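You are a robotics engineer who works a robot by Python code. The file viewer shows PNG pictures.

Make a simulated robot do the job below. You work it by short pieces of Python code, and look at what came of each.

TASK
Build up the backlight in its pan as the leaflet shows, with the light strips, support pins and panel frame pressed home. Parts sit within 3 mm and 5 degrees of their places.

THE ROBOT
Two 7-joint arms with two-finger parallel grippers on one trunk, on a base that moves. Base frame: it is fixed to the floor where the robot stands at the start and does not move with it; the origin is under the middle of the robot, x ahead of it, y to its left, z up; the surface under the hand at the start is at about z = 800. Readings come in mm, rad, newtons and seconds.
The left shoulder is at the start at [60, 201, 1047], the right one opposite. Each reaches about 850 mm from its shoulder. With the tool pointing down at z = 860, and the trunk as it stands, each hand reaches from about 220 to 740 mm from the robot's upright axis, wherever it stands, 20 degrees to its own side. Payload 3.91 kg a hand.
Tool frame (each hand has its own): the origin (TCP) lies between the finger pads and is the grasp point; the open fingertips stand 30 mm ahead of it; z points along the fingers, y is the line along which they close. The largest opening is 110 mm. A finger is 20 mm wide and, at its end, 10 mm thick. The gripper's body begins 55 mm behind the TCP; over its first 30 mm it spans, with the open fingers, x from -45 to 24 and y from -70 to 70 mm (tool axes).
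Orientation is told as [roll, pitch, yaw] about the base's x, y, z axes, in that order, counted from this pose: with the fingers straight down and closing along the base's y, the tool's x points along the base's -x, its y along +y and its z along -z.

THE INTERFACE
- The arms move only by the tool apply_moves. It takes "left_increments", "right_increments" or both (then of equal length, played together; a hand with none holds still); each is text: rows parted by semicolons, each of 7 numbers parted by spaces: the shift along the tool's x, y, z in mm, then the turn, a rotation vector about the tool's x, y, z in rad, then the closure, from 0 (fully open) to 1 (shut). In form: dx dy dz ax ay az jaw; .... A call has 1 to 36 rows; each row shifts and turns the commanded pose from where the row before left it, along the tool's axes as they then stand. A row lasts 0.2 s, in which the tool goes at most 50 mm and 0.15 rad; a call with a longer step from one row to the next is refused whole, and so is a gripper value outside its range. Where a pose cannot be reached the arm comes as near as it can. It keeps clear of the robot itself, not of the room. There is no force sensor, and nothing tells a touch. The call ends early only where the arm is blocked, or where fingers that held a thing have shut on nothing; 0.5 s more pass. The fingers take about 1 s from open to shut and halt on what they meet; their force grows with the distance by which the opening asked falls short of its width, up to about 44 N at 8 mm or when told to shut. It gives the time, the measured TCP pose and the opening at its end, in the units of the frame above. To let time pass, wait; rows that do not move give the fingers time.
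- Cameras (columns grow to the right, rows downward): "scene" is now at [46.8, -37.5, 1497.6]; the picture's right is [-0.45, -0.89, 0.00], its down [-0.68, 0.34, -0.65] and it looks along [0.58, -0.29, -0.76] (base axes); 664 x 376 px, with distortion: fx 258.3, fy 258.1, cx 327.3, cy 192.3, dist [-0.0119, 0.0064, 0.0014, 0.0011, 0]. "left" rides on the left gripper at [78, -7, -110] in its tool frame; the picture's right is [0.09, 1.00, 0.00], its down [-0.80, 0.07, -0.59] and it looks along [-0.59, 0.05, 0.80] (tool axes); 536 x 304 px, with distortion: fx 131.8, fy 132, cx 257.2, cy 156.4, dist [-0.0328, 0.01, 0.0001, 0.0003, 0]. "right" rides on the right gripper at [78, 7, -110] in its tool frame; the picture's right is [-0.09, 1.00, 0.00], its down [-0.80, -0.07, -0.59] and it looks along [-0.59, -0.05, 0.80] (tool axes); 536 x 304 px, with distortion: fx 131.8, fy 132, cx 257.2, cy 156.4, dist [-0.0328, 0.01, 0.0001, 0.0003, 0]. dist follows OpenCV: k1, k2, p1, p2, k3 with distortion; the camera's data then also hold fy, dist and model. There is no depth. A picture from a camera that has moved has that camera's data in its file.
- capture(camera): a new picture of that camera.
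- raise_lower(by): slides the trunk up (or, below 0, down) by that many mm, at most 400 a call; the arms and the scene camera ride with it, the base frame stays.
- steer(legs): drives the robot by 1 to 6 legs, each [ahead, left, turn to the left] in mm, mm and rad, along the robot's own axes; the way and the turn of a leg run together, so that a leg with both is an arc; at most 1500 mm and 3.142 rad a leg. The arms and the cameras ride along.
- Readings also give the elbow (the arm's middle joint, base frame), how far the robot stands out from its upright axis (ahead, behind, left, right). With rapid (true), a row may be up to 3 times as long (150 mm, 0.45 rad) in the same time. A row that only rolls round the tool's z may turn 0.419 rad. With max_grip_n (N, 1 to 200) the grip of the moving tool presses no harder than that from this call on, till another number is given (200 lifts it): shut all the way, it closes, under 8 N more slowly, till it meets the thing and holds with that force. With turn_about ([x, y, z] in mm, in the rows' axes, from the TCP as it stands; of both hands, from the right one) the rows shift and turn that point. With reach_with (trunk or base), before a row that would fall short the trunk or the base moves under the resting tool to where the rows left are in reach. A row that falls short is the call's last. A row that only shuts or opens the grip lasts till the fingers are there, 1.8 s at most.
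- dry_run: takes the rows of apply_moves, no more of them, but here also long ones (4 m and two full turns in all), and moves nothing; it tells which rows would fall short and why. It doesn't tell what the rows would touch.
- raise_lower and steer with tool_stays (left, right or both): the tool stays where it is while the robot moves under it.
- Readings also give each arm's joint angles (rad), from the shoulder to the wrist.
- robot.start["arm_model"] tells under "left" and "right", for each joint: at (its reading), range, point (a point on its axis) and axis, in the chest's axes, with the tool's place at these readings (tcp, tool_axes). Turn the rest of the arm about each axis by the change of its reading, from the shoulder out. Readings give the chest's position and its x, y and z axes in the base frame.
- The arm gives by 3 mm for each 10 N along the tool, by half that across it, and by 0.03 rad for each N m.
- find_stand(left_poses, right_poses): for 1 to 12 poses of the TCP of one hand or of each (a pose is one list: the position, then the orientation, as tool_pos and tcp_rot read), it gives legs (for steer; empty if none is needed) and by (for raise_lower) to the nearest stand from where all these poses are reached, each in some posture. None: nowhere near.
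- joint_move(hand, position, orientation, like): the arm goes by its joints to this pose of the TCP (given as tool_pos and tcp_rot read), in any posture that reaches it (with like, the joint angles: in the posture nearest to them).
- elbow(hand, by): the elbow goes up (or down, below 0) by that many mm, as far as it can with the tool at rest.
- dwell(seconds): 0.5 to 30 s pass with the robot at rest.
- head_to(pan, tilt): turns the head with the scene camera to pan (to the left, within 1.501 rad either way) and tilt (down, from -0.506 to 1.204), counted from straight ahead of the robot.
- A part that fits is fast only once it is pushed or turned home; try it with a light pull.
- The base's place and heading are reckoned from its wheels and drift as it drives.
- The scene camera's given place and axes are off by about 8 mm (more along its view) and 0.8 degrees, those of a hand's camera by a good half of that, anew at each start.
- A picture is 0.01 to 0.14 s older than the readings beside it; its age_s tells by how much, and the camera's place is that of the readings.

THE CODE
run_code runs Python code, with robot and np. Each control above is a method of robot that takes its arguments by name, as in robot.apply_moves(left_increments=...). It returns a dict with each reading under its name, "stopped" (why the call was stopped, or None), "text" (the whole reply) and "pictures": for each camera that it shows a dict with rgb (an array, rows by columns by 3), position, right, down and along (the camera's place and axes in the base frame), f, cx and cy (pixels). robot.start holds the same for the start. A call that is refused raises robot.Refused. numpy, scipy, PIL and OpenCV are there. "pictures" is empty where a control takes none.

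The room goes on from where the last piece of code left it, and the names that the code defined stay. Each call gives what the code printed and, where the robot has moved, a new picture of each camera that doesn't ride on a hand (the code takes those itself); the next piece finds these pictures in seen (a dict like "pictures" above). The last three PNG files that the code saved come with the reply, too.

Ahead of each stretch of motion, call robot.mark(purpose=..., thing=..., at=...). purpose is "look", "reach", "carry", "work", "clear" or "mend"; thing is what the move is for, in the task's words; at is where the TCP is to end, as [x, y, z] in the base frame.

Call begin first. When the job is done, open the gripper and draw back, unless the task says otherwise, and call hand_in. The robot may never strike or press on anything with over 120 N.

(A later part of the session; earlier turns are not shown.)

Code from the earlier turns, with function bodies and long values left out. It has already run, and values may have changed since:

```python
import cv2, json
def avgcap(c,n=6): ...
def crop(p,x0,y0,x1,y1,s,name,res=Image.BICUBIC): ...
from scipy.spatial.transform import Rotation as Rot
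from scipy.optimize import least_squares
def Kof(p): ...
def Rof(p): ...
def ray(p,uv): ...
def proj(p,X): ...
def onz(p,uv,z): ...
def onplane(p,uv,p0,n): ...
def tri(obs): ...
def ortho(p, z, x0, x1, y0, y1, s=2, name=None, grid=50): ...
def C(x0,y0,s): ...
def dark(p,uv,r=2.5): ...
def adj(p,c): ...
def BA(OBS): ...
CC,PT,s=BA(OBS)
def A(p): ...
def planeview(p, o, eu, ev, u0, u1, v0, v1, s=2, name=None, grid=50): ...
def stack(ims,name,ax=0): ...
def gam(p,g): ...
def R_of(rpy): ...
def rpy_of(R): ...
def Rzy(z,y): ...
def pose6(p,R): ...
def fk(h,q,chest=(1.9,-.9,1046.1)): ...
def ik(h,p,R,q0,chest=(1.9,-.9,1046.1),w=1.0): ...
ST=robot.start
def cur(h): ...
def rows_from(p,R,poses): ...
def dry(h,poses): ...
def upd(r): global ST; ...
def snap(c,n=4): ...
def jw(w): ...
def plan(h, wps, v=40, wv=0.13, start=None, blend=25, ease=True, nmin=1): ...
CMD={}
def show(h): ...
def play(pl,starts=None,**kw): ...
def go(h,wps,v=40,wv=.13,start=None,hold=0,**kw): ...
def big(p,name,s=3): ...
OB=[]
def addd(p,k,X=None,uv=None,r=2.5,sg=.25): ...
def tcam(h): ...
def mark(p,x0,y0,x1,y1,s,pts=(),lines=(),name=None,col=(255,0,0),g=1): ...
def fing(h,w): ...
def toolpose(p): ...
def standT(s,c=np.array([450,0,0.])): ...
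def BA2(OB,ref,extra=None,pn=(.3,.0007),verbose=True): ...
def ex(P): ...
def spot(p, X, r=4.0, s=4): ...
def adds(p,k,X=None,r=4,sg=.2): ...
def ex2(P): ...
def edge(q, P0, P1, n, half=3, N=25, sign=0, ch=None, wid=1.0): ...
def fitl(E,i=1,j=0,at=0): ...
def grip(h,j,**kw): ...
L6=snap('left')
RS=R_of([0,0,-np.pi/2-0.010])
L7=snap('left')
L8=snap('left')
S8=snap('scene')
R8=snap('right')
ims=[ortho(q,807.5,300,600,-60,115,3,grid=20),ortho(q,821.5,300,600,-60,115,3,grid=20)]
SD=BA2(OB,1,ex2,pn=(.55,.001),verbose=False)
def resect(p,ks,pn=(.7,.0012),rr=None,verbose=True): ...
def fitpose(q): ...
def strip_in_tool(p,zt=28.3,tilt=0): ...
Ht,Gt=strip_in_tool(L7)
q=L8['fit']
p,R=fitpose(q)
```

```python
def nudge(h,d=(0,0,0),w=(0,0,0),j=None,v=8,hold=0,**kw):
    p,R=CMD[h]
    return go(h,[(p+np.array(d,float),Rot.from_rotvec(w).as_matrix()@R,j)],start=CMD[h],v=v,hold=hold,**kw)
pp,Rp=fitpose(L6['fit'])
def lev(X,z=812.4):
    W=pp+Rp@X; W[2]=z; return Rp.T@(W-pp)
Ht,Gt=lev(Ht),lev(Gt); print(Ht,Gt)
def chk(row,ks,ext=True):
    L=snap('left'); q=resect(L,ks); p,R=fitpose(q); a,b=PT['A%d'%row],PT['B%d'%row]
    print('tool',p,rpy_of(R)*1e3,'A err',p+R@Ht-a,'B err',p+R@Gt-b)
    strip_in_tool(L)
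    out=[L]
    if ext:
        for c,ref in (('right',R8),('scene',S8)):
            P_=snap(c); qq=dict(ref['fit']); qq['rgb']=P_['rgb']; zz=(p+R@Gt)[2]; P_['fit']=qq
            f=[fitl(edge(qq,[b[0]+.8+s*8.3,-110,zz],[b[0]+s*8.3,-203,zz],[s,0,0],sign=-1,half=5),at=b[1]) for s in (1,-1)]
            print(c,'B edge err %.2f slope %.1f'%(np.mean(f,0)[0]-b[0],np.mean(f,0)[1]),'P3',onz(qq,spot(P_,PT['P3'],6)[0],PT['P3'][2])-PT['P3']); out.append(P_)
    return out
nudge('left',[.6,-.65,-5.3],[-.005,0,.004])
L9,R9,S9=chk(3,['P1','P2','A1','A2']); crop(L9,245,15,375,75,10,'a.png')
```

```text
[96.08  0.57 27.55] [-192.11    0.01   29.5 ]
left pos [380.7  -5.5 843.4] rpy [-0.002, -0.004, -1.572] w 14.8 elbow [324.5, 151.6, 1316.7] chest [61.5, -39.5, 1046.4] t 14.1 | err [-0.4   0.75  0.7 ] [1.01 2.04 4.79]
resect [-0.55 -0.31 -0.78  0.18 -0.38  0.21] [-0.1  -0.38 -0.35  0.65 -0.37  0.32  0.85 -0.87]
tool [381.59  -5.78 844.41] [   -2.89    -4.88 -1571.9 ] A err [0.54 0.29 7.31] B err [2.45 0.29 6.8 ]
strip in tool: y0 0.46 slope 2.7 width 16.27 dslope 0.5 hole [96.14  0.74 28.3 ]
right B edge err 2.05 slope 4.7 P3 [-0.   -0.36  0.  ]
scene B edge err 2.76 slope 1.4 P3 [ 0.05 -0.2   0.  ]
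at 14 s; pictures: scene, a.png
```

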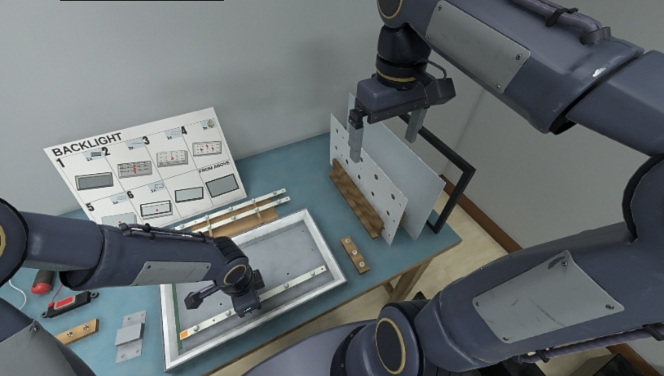

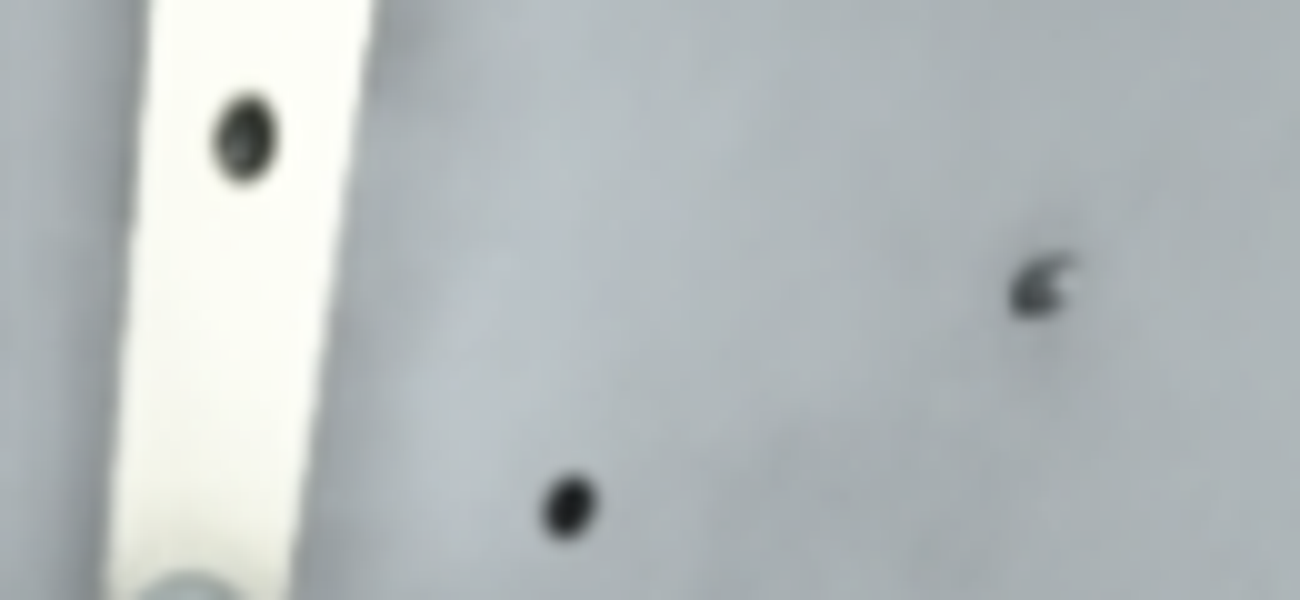

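```python
print(L8['st']['left_joint angles'],L9['st']['left_joint angles'])
nudge('left',[-.6,0,-1.6],[0,0,-.0017])
L9,R9,S9=chk(3,['P1','P2','A1','A2']); crop(L9,245,15,375,75,10,'a.png'); print(ST['left_joint angles'])
```

```text
[-0.463, 0.73, 0.105, 2.162, -0.74, 0.565, -0.344] [-0.456, 0.745, 0.098, 2.161, -0.744, 0.548, -0.339]
left pos [380.7  -6.9 842.2] rpy [-0.002, -0.006, -1.574] w 14.8 elbow [326.4, 148.1, 1311.5] chest [61.5, -39.5, 1046.4] t 14.5 | err [ 0.2  -0.65  1.1 ] [-0.99  2.05  4.49]
resect [-0.23 -0.26 -0.44  0.09 -0.14  0.02] [-0.05 -0.18 -0.04  0.37 -0.33  0.09  0.33 -0.58]
tool [380.67  -5.84 842.78] [   -3.11    -5.15 -1573.6 ] A err [-0.22  0.22  5.65] B err [1.2  0.23 5.22]
strip in tool: y0 0.46 slope 2.8 width 16.22 dslope 0.9 hole [96.15  0.7  28.3 ]
right B edge err 1.01 slope 8.7 P3 [ 0.04 -0.25  0.  ]
scene B edge err 1.63 slope 4.0 P3 [ 0.28 -0.05  0.  ]
[-0.457, 0.749, 0.094, 2.161, -0.747, 0.539, -0.337]
at 15 s; pictures: scene, a.png
```

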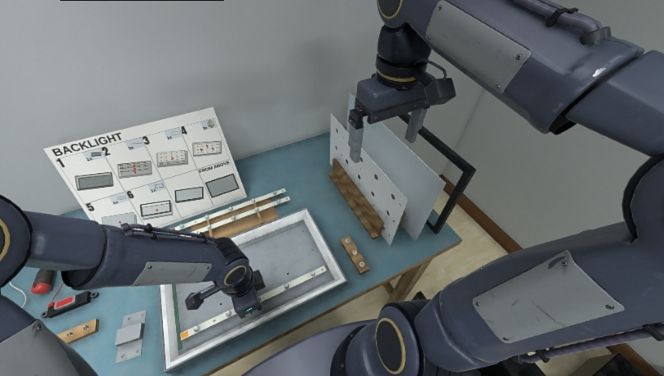

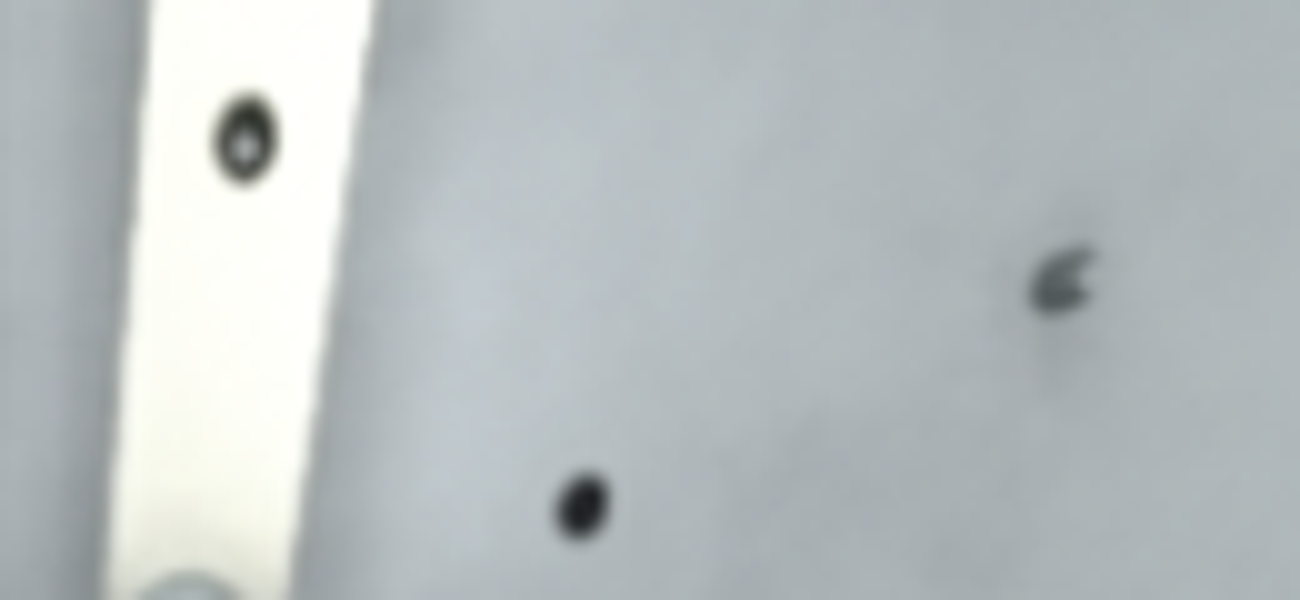

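```python
nudge('left',[-.2,0,-1.2],[0,0,-.004])
L9,R9,S9=chk(3,['P1','P2','A1','A2']); crop(L9,245,15,375,75,10,'a.png'); print(ST['left_joint angles'])
```

```text
left pos [379.8  -6.9 839.6] rpy [-0.001, 0.002, -1.582] w 14.8 elbow [326.4, 145.4, 1314.3] chest [60.5, -40.4, 1046.8] t 15.1 | err [-0.5  -0.65 -0.3 ] [7.01 0.96 0.49]
resect [-0.49 -0.38 -1.08  0.09  0.4  -0.54] [-0.65  0.06  0.64  0.31 -0.16 -0.58  0.26 -0.59]
tool [379.93  -6.76 840.39] [   -0.06     2.   -1583.6 ] A err [ 0.09 -0.51  3.96] B err [-1.36 -0.47  1.46]
strip in tool: y0 0.44 slope 3.3 width 16.10 dslope 3.1 hole [96.02  0.68 28.3 ]
right B edge err -1.32 slope 19.0 P3 [ 0.14 -0.37  0.  ]
scene B edge err -0.14 slope 13.2 P3 [ 0.18 -0.21  0.  ]
[-0.469, 0.757, 0.089, 2.161, -0.756, 0.541, -0.328]
at 15 s; pictures: scene, a.png
```

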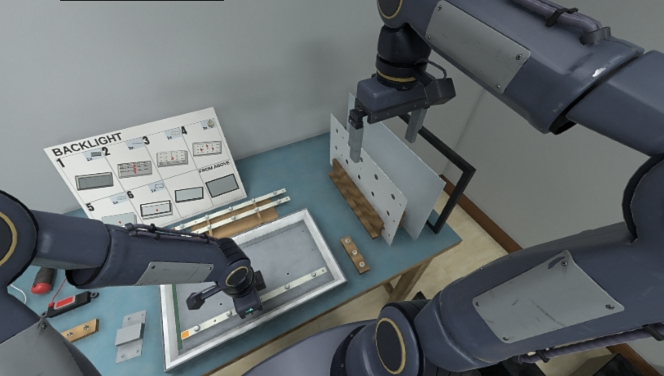

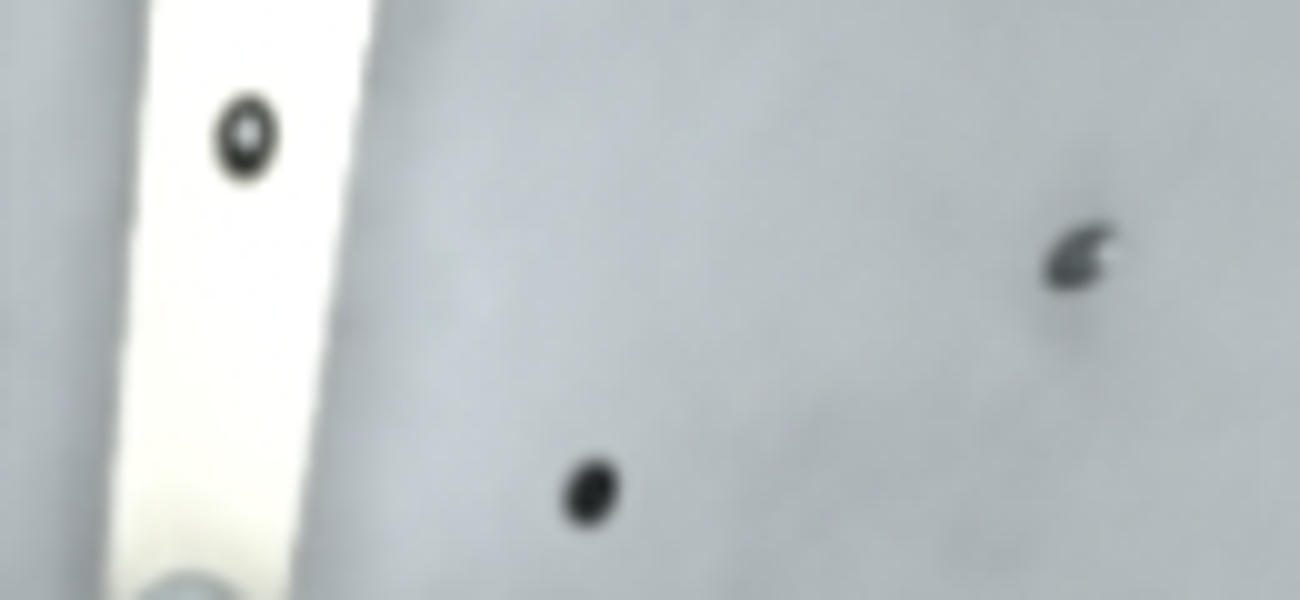

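```python
robot.mark(purpose='work',thing='light strip',at=[380.3,-6.2,837])
nudge('left',[0,0,-9],[0,0,0],v=3,hold=1)
L10,R10,S10=chk(3,['P1','P2','A1','A2']); print(ST['left_joint angles'])
stack([mark(L10,215,10,375,170,6,g=.8),mark(L9,215,10,375,170,6,g=.8)],'a.png',1)
stack([ortho(p['fit'],809.5,350,470,-230,-60,5,grid=10) for p in (R10,S10)],'b.png',1)
```

```text
left pos [379.8  -7.  838.7] rpy [0.003, -0.002, -1.58] w 14.8 elbow [330.1, 145.4, 1312.9] chest [59.9, -40.9, 1047.5] t 16.1 | err [-0.5  -0.75  7.8 ] [ 2.97 -2.99  2.51]
resect [-0.11 -0.81  0.88  0.17 -0.53 -0.19] [ 0.09  0.04  0.02 -0.44 -0.98  0.38  0.53 -0.45]
tool [379.78  -6.62 839.52] [    1.88    -2.44 -1581.08] A err [-0.25 -0.5   2.65] B err [-0.98 -0.48  1.44]
strip in tool: y0 0.43 slope 3.8 width 16.15 dslope 1.0 hole [95.94  0.67 28.3 ]
right B edge err -0.62 slope 14.1 P3 [ 0.51 -0.26  0.  ]
scene B edge err 0.00 slope 11.7 P3 [ 0.48 -0.2   0.  ]
[-0.468, 0.764, 0.086, 2.159, -0.759, 0.532, -0.326]
at 16 s; pictures: scene, a.png, b.png
```

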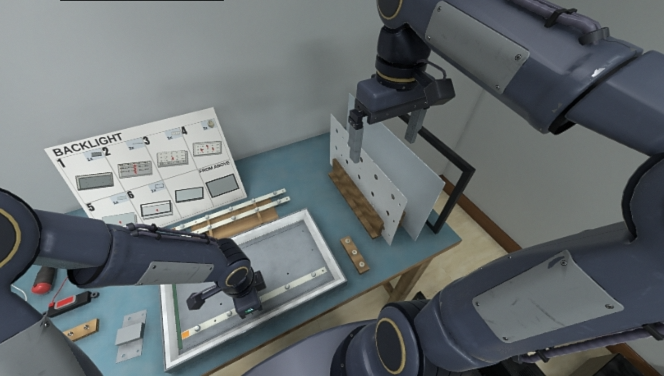

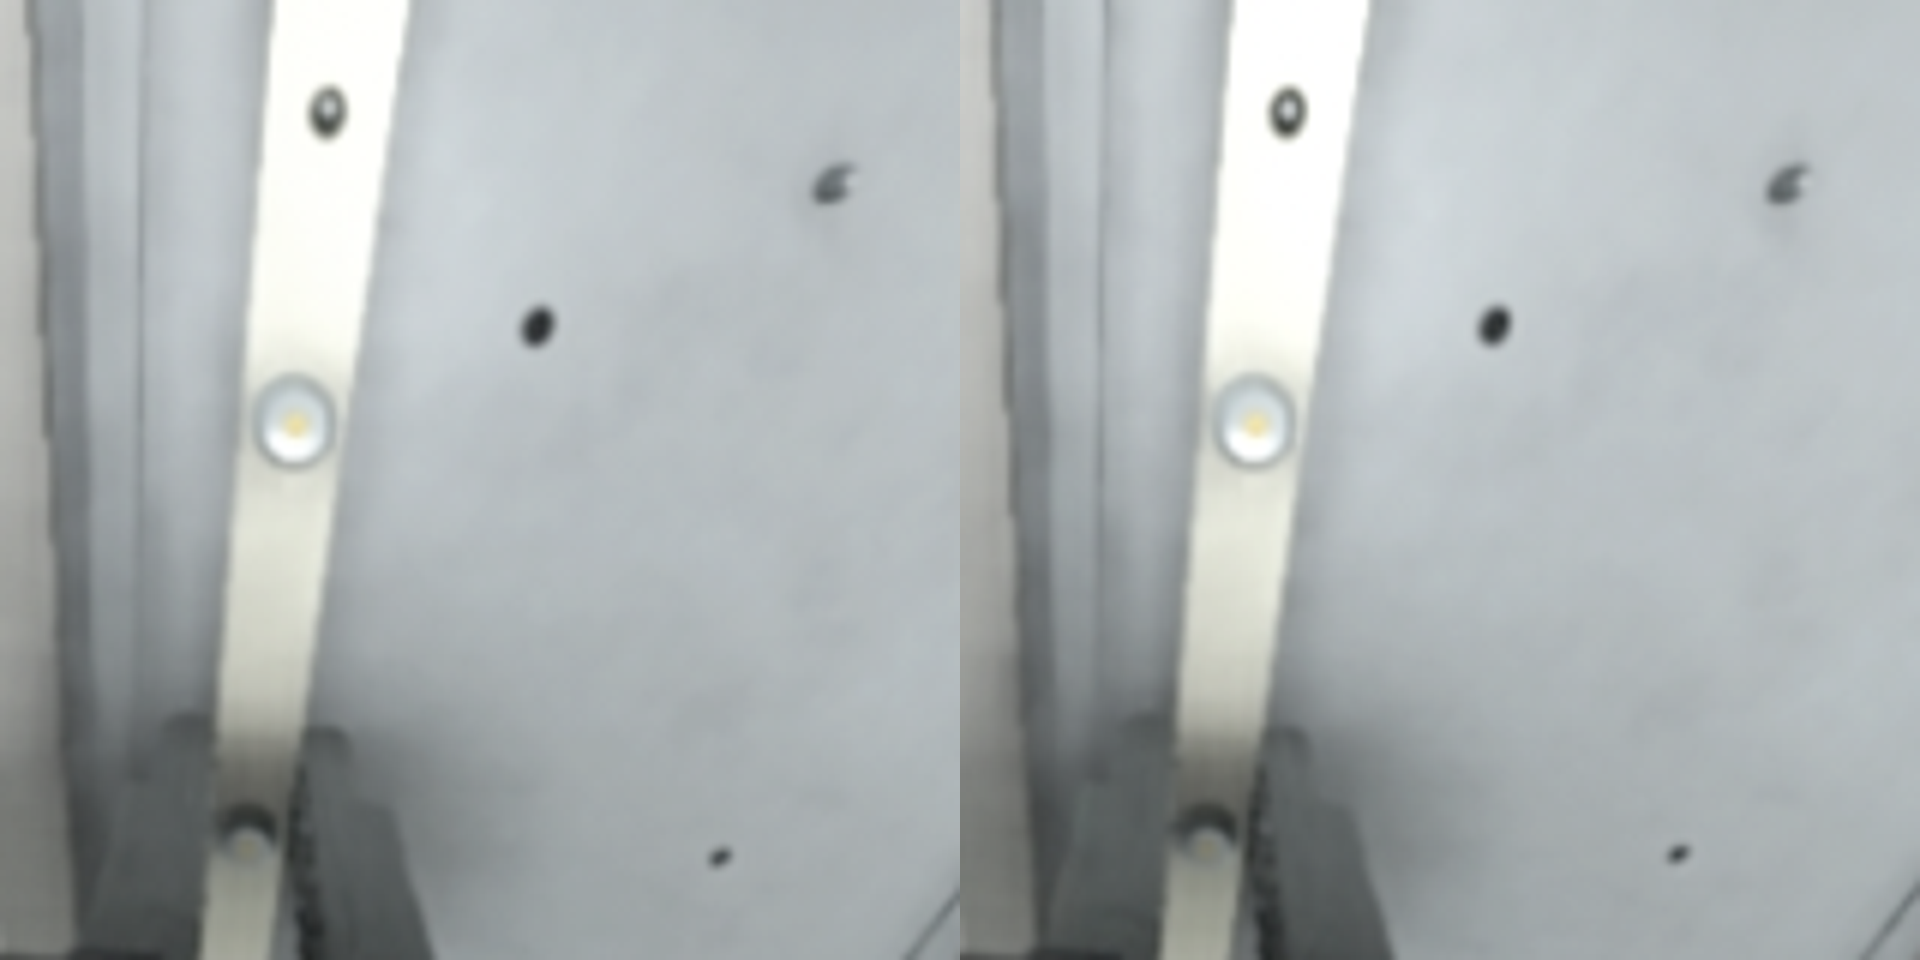

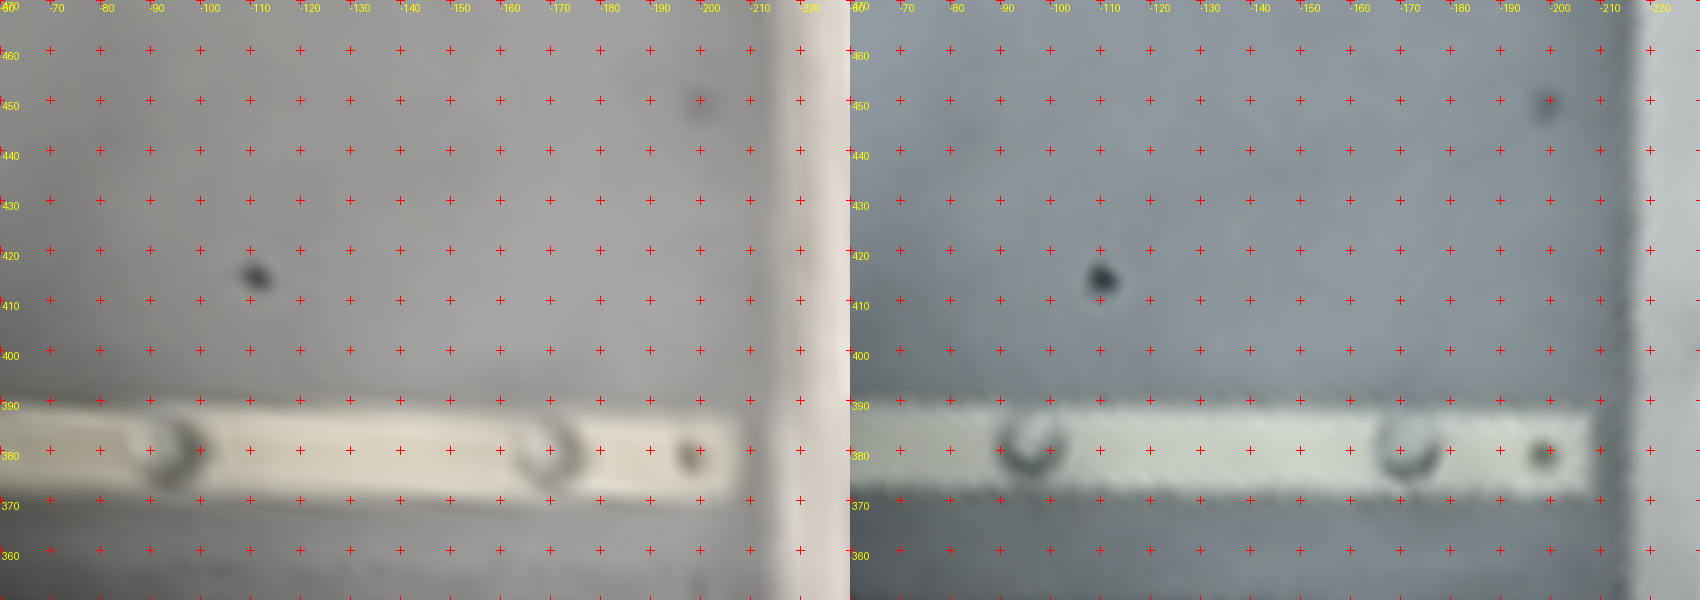

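```python
nudge('left',[0,0,-5],[0,0,0],v=2.5,hold=1,max_grip_n=44)
L11,R11,S11=chk(3,['P1','P2','A1','A2']); print(ST['left_joint angles'])
stack([mark(L11,215,10,375,170,6,g=.8),mark(L10,215,10,375,170,6,g=.8)],'a.png',1)
def flow(a,b,boxes):
    out=[]
    for (x0,y0,x1,y1) in boxes:
        A_=a['rgb'][y0:y1,x0:x1].mean(2).astype(np.float32); B_=b['rgb'].mean(2).astype(np.float32)
        m=cv2.matchTemplate(B_[max(0,y0-8):y1+8,max(0,x0-8):x1+8],A_,cv2.TM_CCOEFF_NORMED); _,_,_,l=cv2.minMaxLoc(m)
        W=np.float32([[1,0,max(0,x0-8)+l[0]],[0,1,max(0,y0-8)+l[1]]])
        try: _,W=cv2.findTransformECC(A_,B_,W,cv2.MOTION_TRANSLATION,(3,50,1e-5),None,1)
        except Exception as e: pass
        out.append([W[0,2]-x0,W[1,2]-y0])
    return np.array(out)
def bx(uv,r=7): u,v=np.round(uv).astype(int); return (u-r,v-r,u+r,v+r)
bxs=[bx(proj(L10['fit'],PT[k])) for k in ('A3','P1','A2','A1','P2')]+[bx([264,80],10),bx([255,148],5)]
print(flow(L9,L10,bxs).T); print(flow(L10,L11,bxs).T)
```

```text
left pos [379.7  -7.1 838.6] rpy [0.003, 0.0, -1.58] w 14.7 elbow [328.8, 146.6, 1310.3] chest [59.5, -40.8, 1047.3] t 17.0 | err [-0.6  -0.85 12.7 ] [ 4.97 -3.01  2.5 ]
resect [-0.07 -0.84  0.91  0.2  -0.55 -0.16] [ 0.15  0.05 -0.03 -0.46 -0.97  0.39  0.5  -0.44]
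tool [379.74  -6.67 839.47] [    1.85    -1.2  -1580.87] A err [-0.31 -0.51  2.73] B err [-0.97 -0.49  1.16]
strip in tool: y0 0.43 slope 3.8 width 16.11 dslope 1.8 hole [95.95  0.66 28.3 ]
right B edge err -0.30 slope 12.1 P3 [ 0.82 -0.36  0.  ]
scene B edge err 0.41 slope 11.0 P3 [ 0.89 -0.25  0.  ]
[-0.468, 0.764, 0.086, 2.157, -0.759, 0.534, -0.326]
[[ 0.02  0.53  0.95  1.82  0.33 -0.03 -0.02]
 [-0.05  0.16 -0.04 -0.12  0.54  0.02 -0.02]]
[[ 0.01  0.05  0.05 -0.06  0.07  0.01 -0.02]
 [-0.03 -0.01  0.02  0.07  0.04  0.02  0.01]]
at 17 s; pictures: scene, a.png
```

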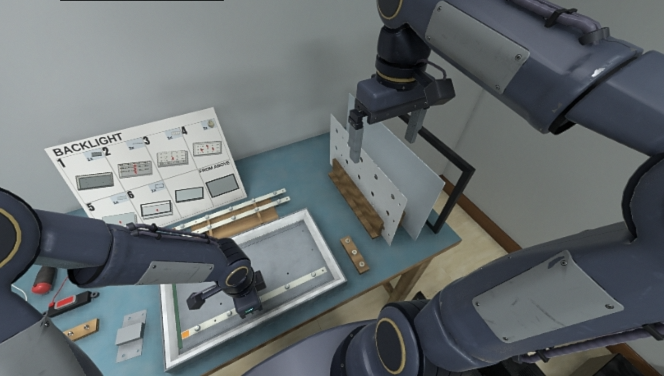

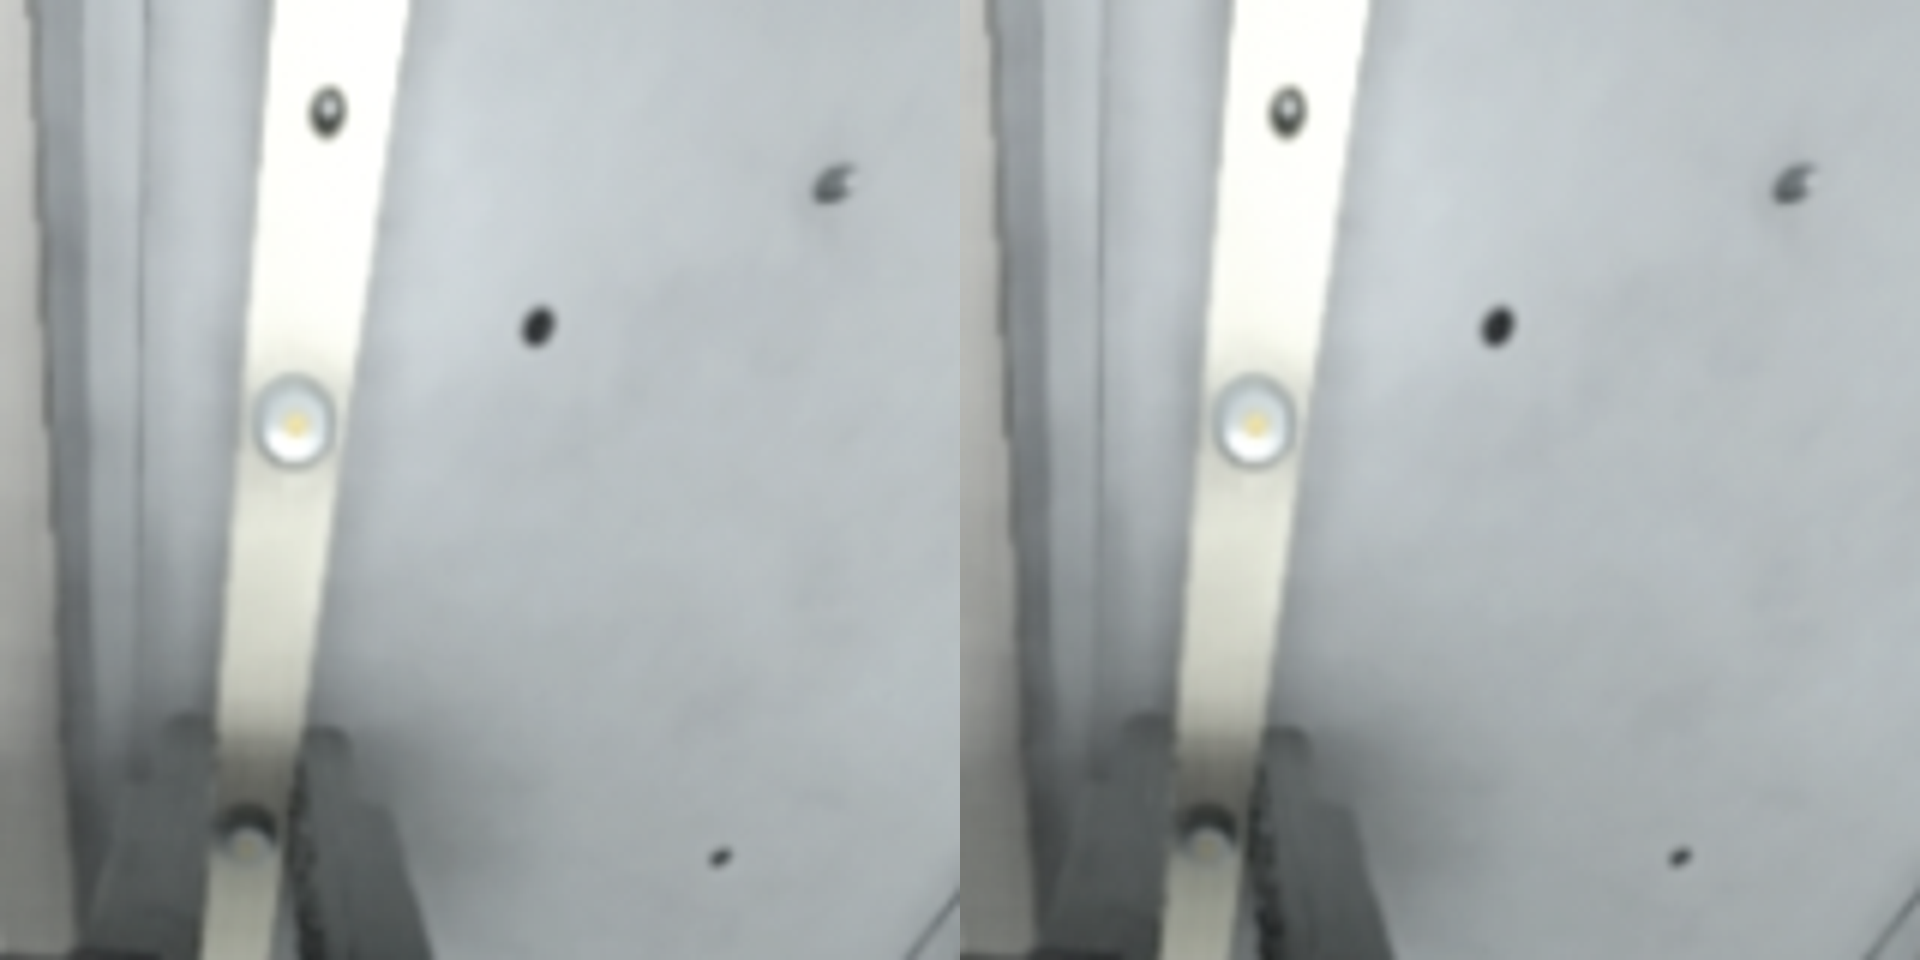

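```python
nudge('left',[0,0,840.6-CMD['left'][0][2]],v=5,hold=1)
L12,R12,S12=chk(3,['P1','P2','A1','A2']); print(ST['left_joint angles'])
print(flow(L11,L12,bxs).T)
stack([mark(L12,215,10,375,170,5,g=.8),mark(L11,215,10,375,170,5,g=.8)],'a.png',1)
```

```text
left pos [380.8  -6.2 841.6] rpy [0.001, -0.002, -1.583] w 14.6 elbow [328.8, 144.4, 1313.9] chest [60.7, -41.3, 1047.4] t 18.4 | err [0.5  0.05 1.  ] [ 2.99 -1.   -0.5 ]
resect [-0.79 -1.49  0.2   0.33 -0.65 -0.23] [-0.15 -0.33  0.01 -0.11 -0.87  0.47  0.58 -0.47]
tool [381.35  -6.43 841.8 ] [    0.45    -0.58 -1582.69] A err [ 1.43 -0.25  5.12] B err [ 0.24 -0.22  3.37]
strip in tool: y0 0.46 slope 3.0 width 16.22 dslope 0.5 hole [96.13  0.9  28.3 ]
right B edge err -0.20 slope 16.6 P3 [-0.05 -0.53  0.  ]
scene B edge err 0.34 slope 18.4 P3 [0.29 0.04 0.  ]
[-0.463, 0.752, 0.093, 2.159, -0.752, 0.545, -0.337]
[[ 0.13 -2.54 -3.76 -5.05 -1.86  0.01  0.05]
 [ 0.05  0.06  0.37  0.16 -1.03 -0.06  0.03]]
at 18 s; pictures: scene, a.png
```

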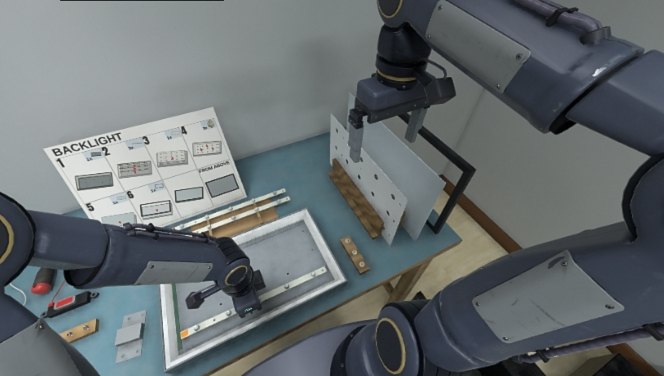

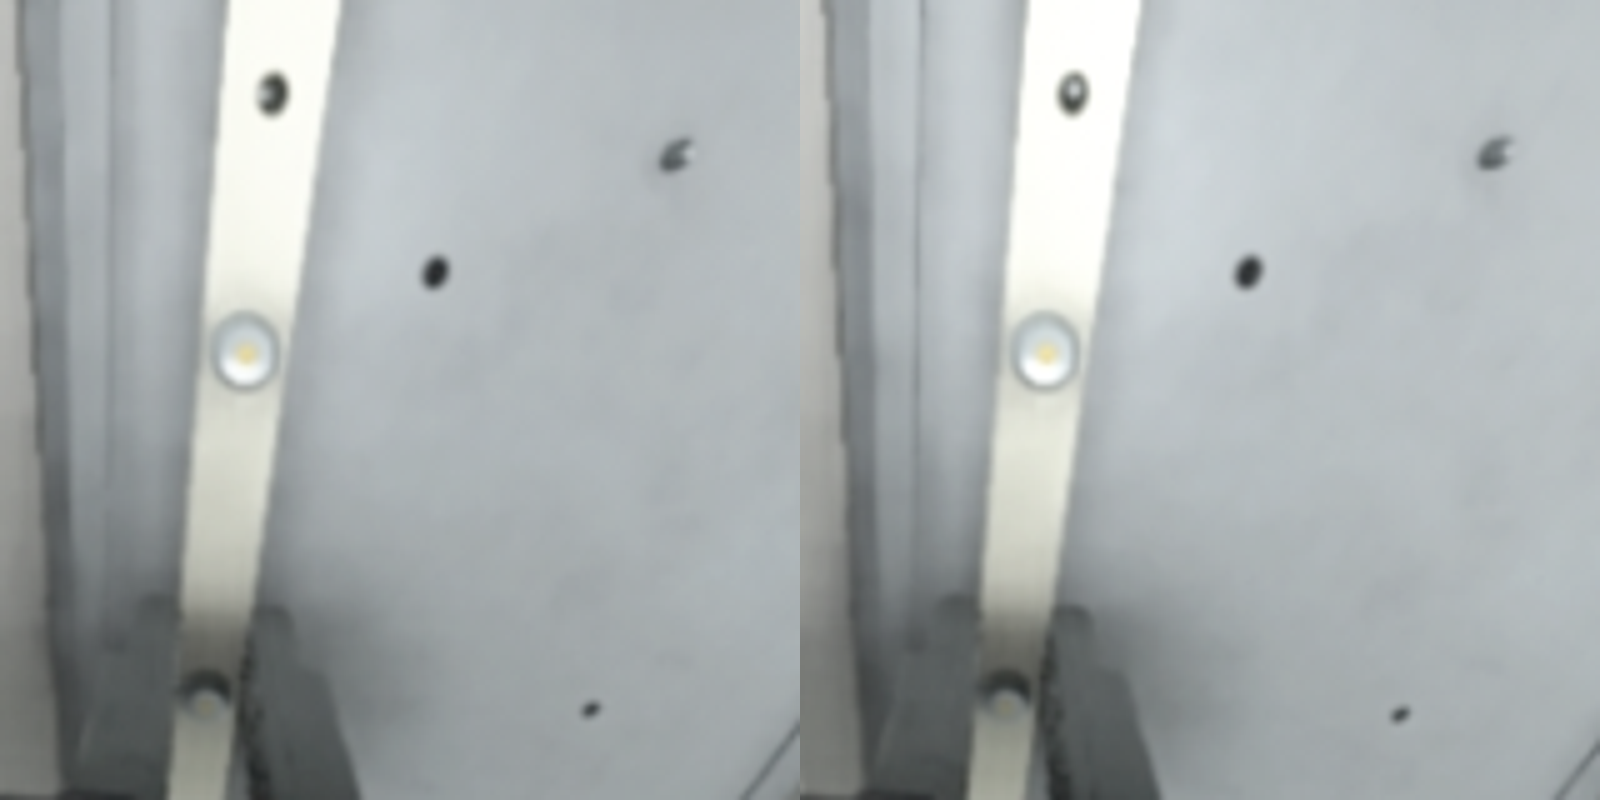

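```python
p,R=CMD['left']
go('left',[(p+[-.4,0,9],R,None),(p+[-.8,0,.6],R,None)],start=CMD['left'],v=5)
L13,R13,S13=chk(3,['P1','P2','A1','A2']); crop(L13,245,15,375,75,8,'a.png')
```

```text
left pos [379.5  -5.5 841.5] rpy [0.001, -0.001, -1.581] w 14.6 elbow [326.7, 148.5, 1317.5] chest [60.7, -41.2, 1047.5] t 19.7 | err [0.   0.75 0.3 ] [ 3.99 -1.    1.5 ]
resect [-1.86 -0.47  0.05  0.22 -0.5  -0.28] [-0.24  0.06 -0.36  0.05 -0.11 -0.27  0.26 -0.47]
tool [379.85  -5.96 841.84] [   -1.42    -0.91 -1581.25] A err [-0.26  0.21  5.12] B err [-1.04  0.23  3.47]
strip in tool: y0 0.44 slope 3.9 width 16.19 dslope 1.0 hole [96.15  0.7  28.3 ]
right B edge err -1.47 slope 18.0 P3 [ 0.07 -0.4   0.  ]
scene B edge err -0.71 slope 13.2 P3 [ 0.23 -0.08  0.  ]
at 20 s; pictures: scene, a.png
```

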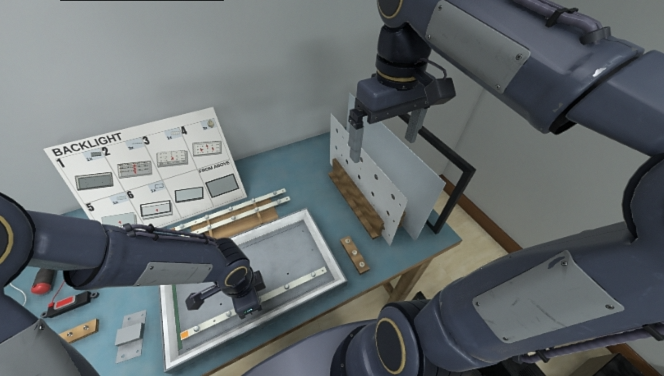

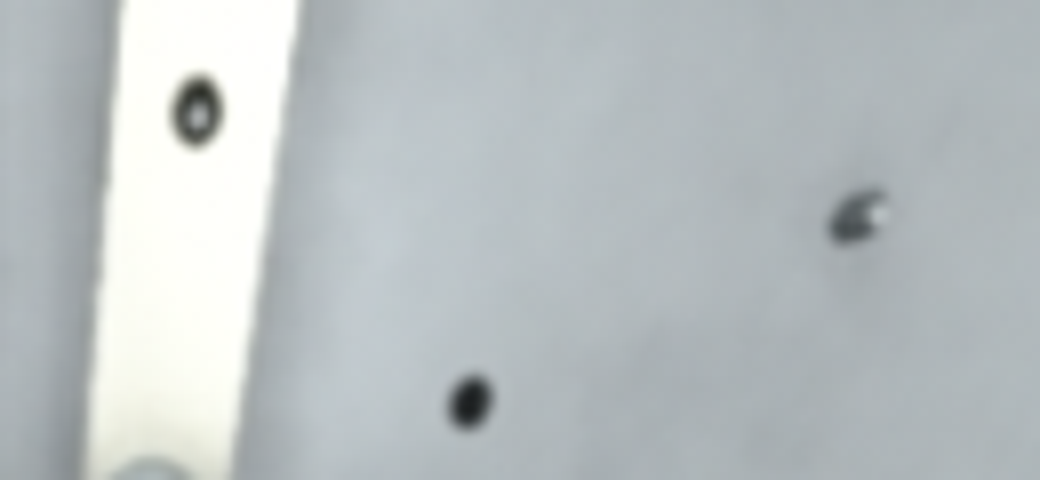

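```python
nudge('left',[.2,-.1,-3.3],v=2)
L14,R14,S14=chk(3,['P1','P2','A1','A2'])
grip('left',jw(22))
L15,R15,S15=chk(3,['P1','P2','A1','A2'])
print(flow(L11,L14,bxs).T);print(flow(L14,L15,bxs).T)
stack([mark(L14,215,10,375,170,5,g=.8),mark(L15,215,10,375,170,5,g=.8)],'a.png',1)
```

```text
left pos [379.1  -7.  839.1] rpy [0.001, -0.001, -1.581] w 14.6 elbow [327.3, 144.6, 1311.7] chest [60.6, -41.2, 1047.6] t 20.5 | err [-0.6  -0.65  1.2 ] [ 3.99 -1.    1.5 ]
resect [-0.4  -0.19  0.24 -0.08 -0.21 -0.26] [-0.27  0.08  0.34  0.01 -0.64  0.13  0.38 -0.6 ]
tool [379.94  -6.4  839.37] [    0.06    -1.03 -1581.92] A err [-0.06 -0.24  2.65] B err [-1.03 -0.21  1.03]
strip in tool: y0 0.43 slope 4.3 width 16.10 dslope 1.3 hole [96.    0.77 28.3 ]
right B edge err -1.32 slope 19.5 P3 [ 0.16 -0.52  0.  ]
scene B edge err -0.29 slope 15.6 P3 [ 0.31 -0.07  0.  ]
left pos [379.   -7.2 839.1] rpy [0.001, 0.001, -1.581] w 21.6 elbow [327.3, 144.6, 1311.7] chest [60.5, -41.2, 1047.5] t 21.5 | err [-0.7  -0.85  1.2 ] [ 5.99 -1.03  1.5 ]
resect [-0.37 -0.14  0.2  -0.14 -0.22 -0.23] [-0.23 -0.01  0.37  0.14 -0.72  0.08  0.32 -0.48]
tool [379.91  -6.64 839.4 ] [   -0.64     0.63 -1581.72] A err [-0.13 -0.43  2.83] B err [-1.05 -0.4   0.74]
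strip in tool: y0 0.54 slope 3.0 width 15.94 dslope 2.2 hole [95.92  0.78 28.3 ]
right B edge err -1.14 slope 18.2 P3 [ 0.15 -0.36  0.  ]
scene B edge err 0.29 slope 10.0 P3 [ 0.42 -0.05  0.  ]
[[ 0.08 -0.21 -0.18 -0.16 -0.15  0.04  0.07]
 [ 0.13  0.3   0.43  0.28  0.13 -0.07  0.02]]
[[ 0.06  0.09  0.14  0.21  0.13  0.09  0.13]
 [-0.06 -0.23 -0.32 -0.19 -0.09 -0.44 -0.19]]
at 22 s; pictures: scene, a.png
```

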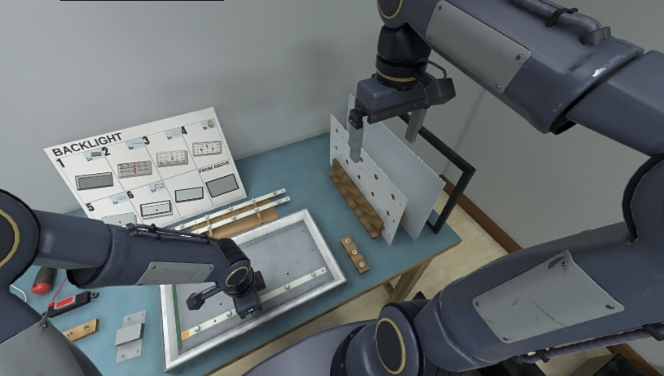

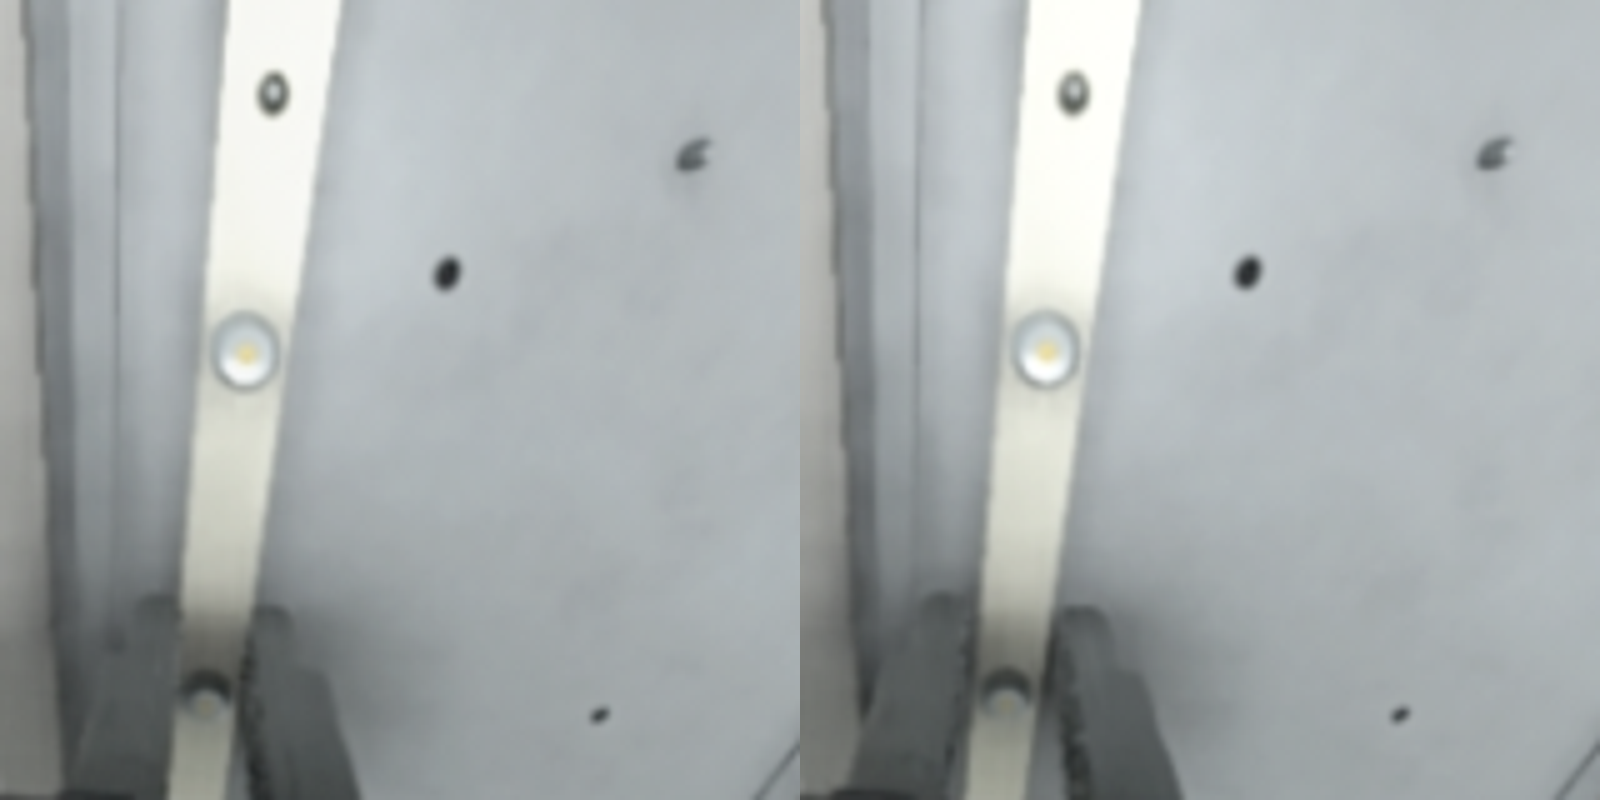

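```python
RS=R_of([0,0,-np.pi/2-0.010])
robot.mark(purpose='work',thing='light strip',at=[380.2,-57,840.5])
go('left',[([380,-10,853],RS,None,14),([380.2,-57,856],RS,1,18),([380.2,-57,846],RS,1,8)],start=CMD['left'])
L16=snap('left')
nudge('left',[0,0,-18],v=4.5,hold=2)
L17=snap('left'); q=resect(L17,['P2','P3']); print(fitpose(q)[0])
stack([mark(L16,195,10,375,180,5,g=.8),mark(L17,195,10,375,180,5,g=.8)],'a.png',1)
```

```text
left pos [379.2 -56.3 847.4] rpy [0.004, 0.0, -1.581] w 0.0 elbow [333.8, 117.1, 1307.7] chest [60.7, -41.4, 1047.5] t 23.1 | err [-1.   0.7  1.4] [-0.04 -4.   -0.2 ]
left pos [380.4 -56.1 840.3] rpy [0.008, 0.0, -1.581] w 0.0 elbow [331.9, 109.2, 1303.0] chest [60.1, -40.6, 1046.3] t 24.6 | err [ 0.2  0.9 12.3] [-0.08 -8.   -0.2 ]
resect [ 0.02 -0.47  1.11  0.02 -0.07 -0.5 ] [-0.89 -0.21  1.25  0.01]
[380.58 -57.04 840.5 ]
at 25 s; pictures: scene, a.png
```

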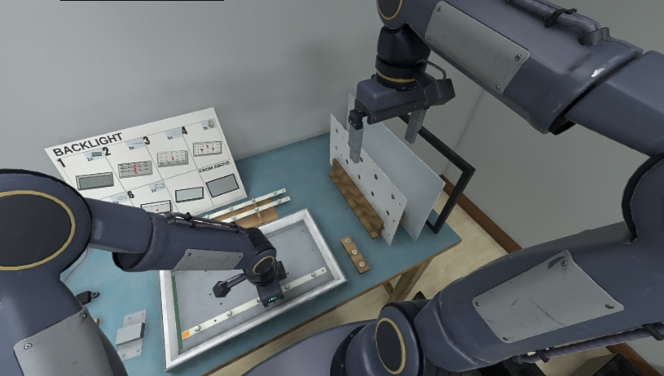

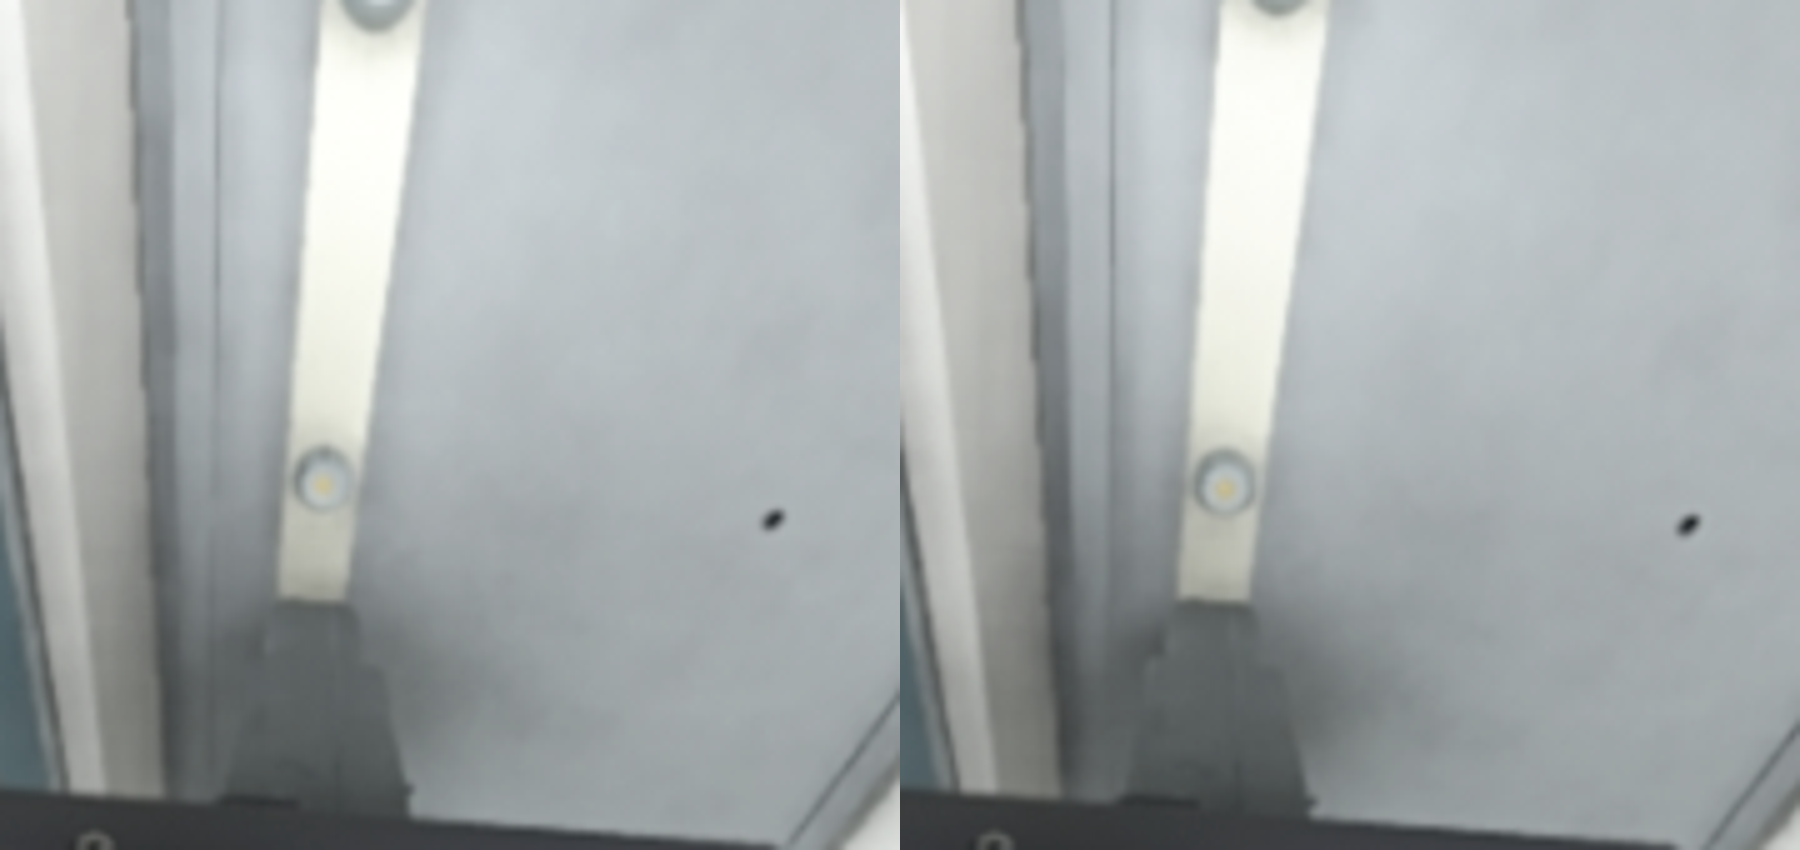

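```python
go('left',[([380.4,-57,844],RS,None,8)],start=CMD['left'])
grip('left',jw(22))
go('left',[([380.4,-57,837.7],RS,None,4)],start=CMD['left'])
grip('left',jw(12),max_grip_n=4)
L18=snap('left')
nudge('left',[0,0,2.8],v=1.4,hold=1)
L19=snap('left')
bx2=[bx([260,106],9),bx([352,115]),bx([222,40],12)]
print(flow(L17,L18,bx2).T,'\n',flow(L18,L19,bx2).T)
stack([mark(L18,195,10,375,180,5,g=.8),mark(L19,195,10,375,180,5,g=.8)],'a.png',1)
```

```text
left pos [380.3 -56.7 843.7] rpy [0.005, 0.0, -1.582] w 0.0 elbow [333.6, 112.3, 1306.4] chest [62.4, -42.7, 1047.2] t 25.9 | err [-0.1  0.3 -0.3] [-0.05 -5.   -1.2 ]
left pos [380.2 -56.9 843.9] rpy [0.003, 0.0, -1.582] w 22.0 elbow [333.6, 112.3, 1306.4] chest [62.4, -42.6, 1047.3] t 26.8 | err [-0.2  0.1 -0.1] [-0.03 -3.   -1.2 ]
left pos [379.4 -56.8 838. ] rpy [0.003, 0.002, -1.582] w 22.0 elbow [334.6, 111.7, 1302.7] chest [62.4, -42.6, 1047.3] t 27.6 | err [-1.   0.2  0.3] [ 1.97 -3.02 -1.21]
left pos [378.6 -57.  838.6] rpy [-0.001, 0.0, -1.58] w 15.9 elbow [334.9, 110.3, 1304.3] chest [62.0, -42.5, 1047.3] t 28.8 | err [-1.8  0.   0.9] [0.01 1.   0.8 ]
left pos [380.4 -56.7 839.7] rpy [0.002, 0.0, -1.582] w 15.8 elbow [331.7, 115.6, 1303.3] chest [62.2, -42.6, 1047.2] t 29.7 | err [ 0.   0.3 -0.8] [-0.02 -2.   -1.2 ]
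[[0.76 2.19 0.75]
 [0.33 0.7  0.16]] 
 [[ 0.12 -0.46  0.17]
 [-1.07 -1.04 -7.84]]
at 30 s; pictures: scene, a.png
```

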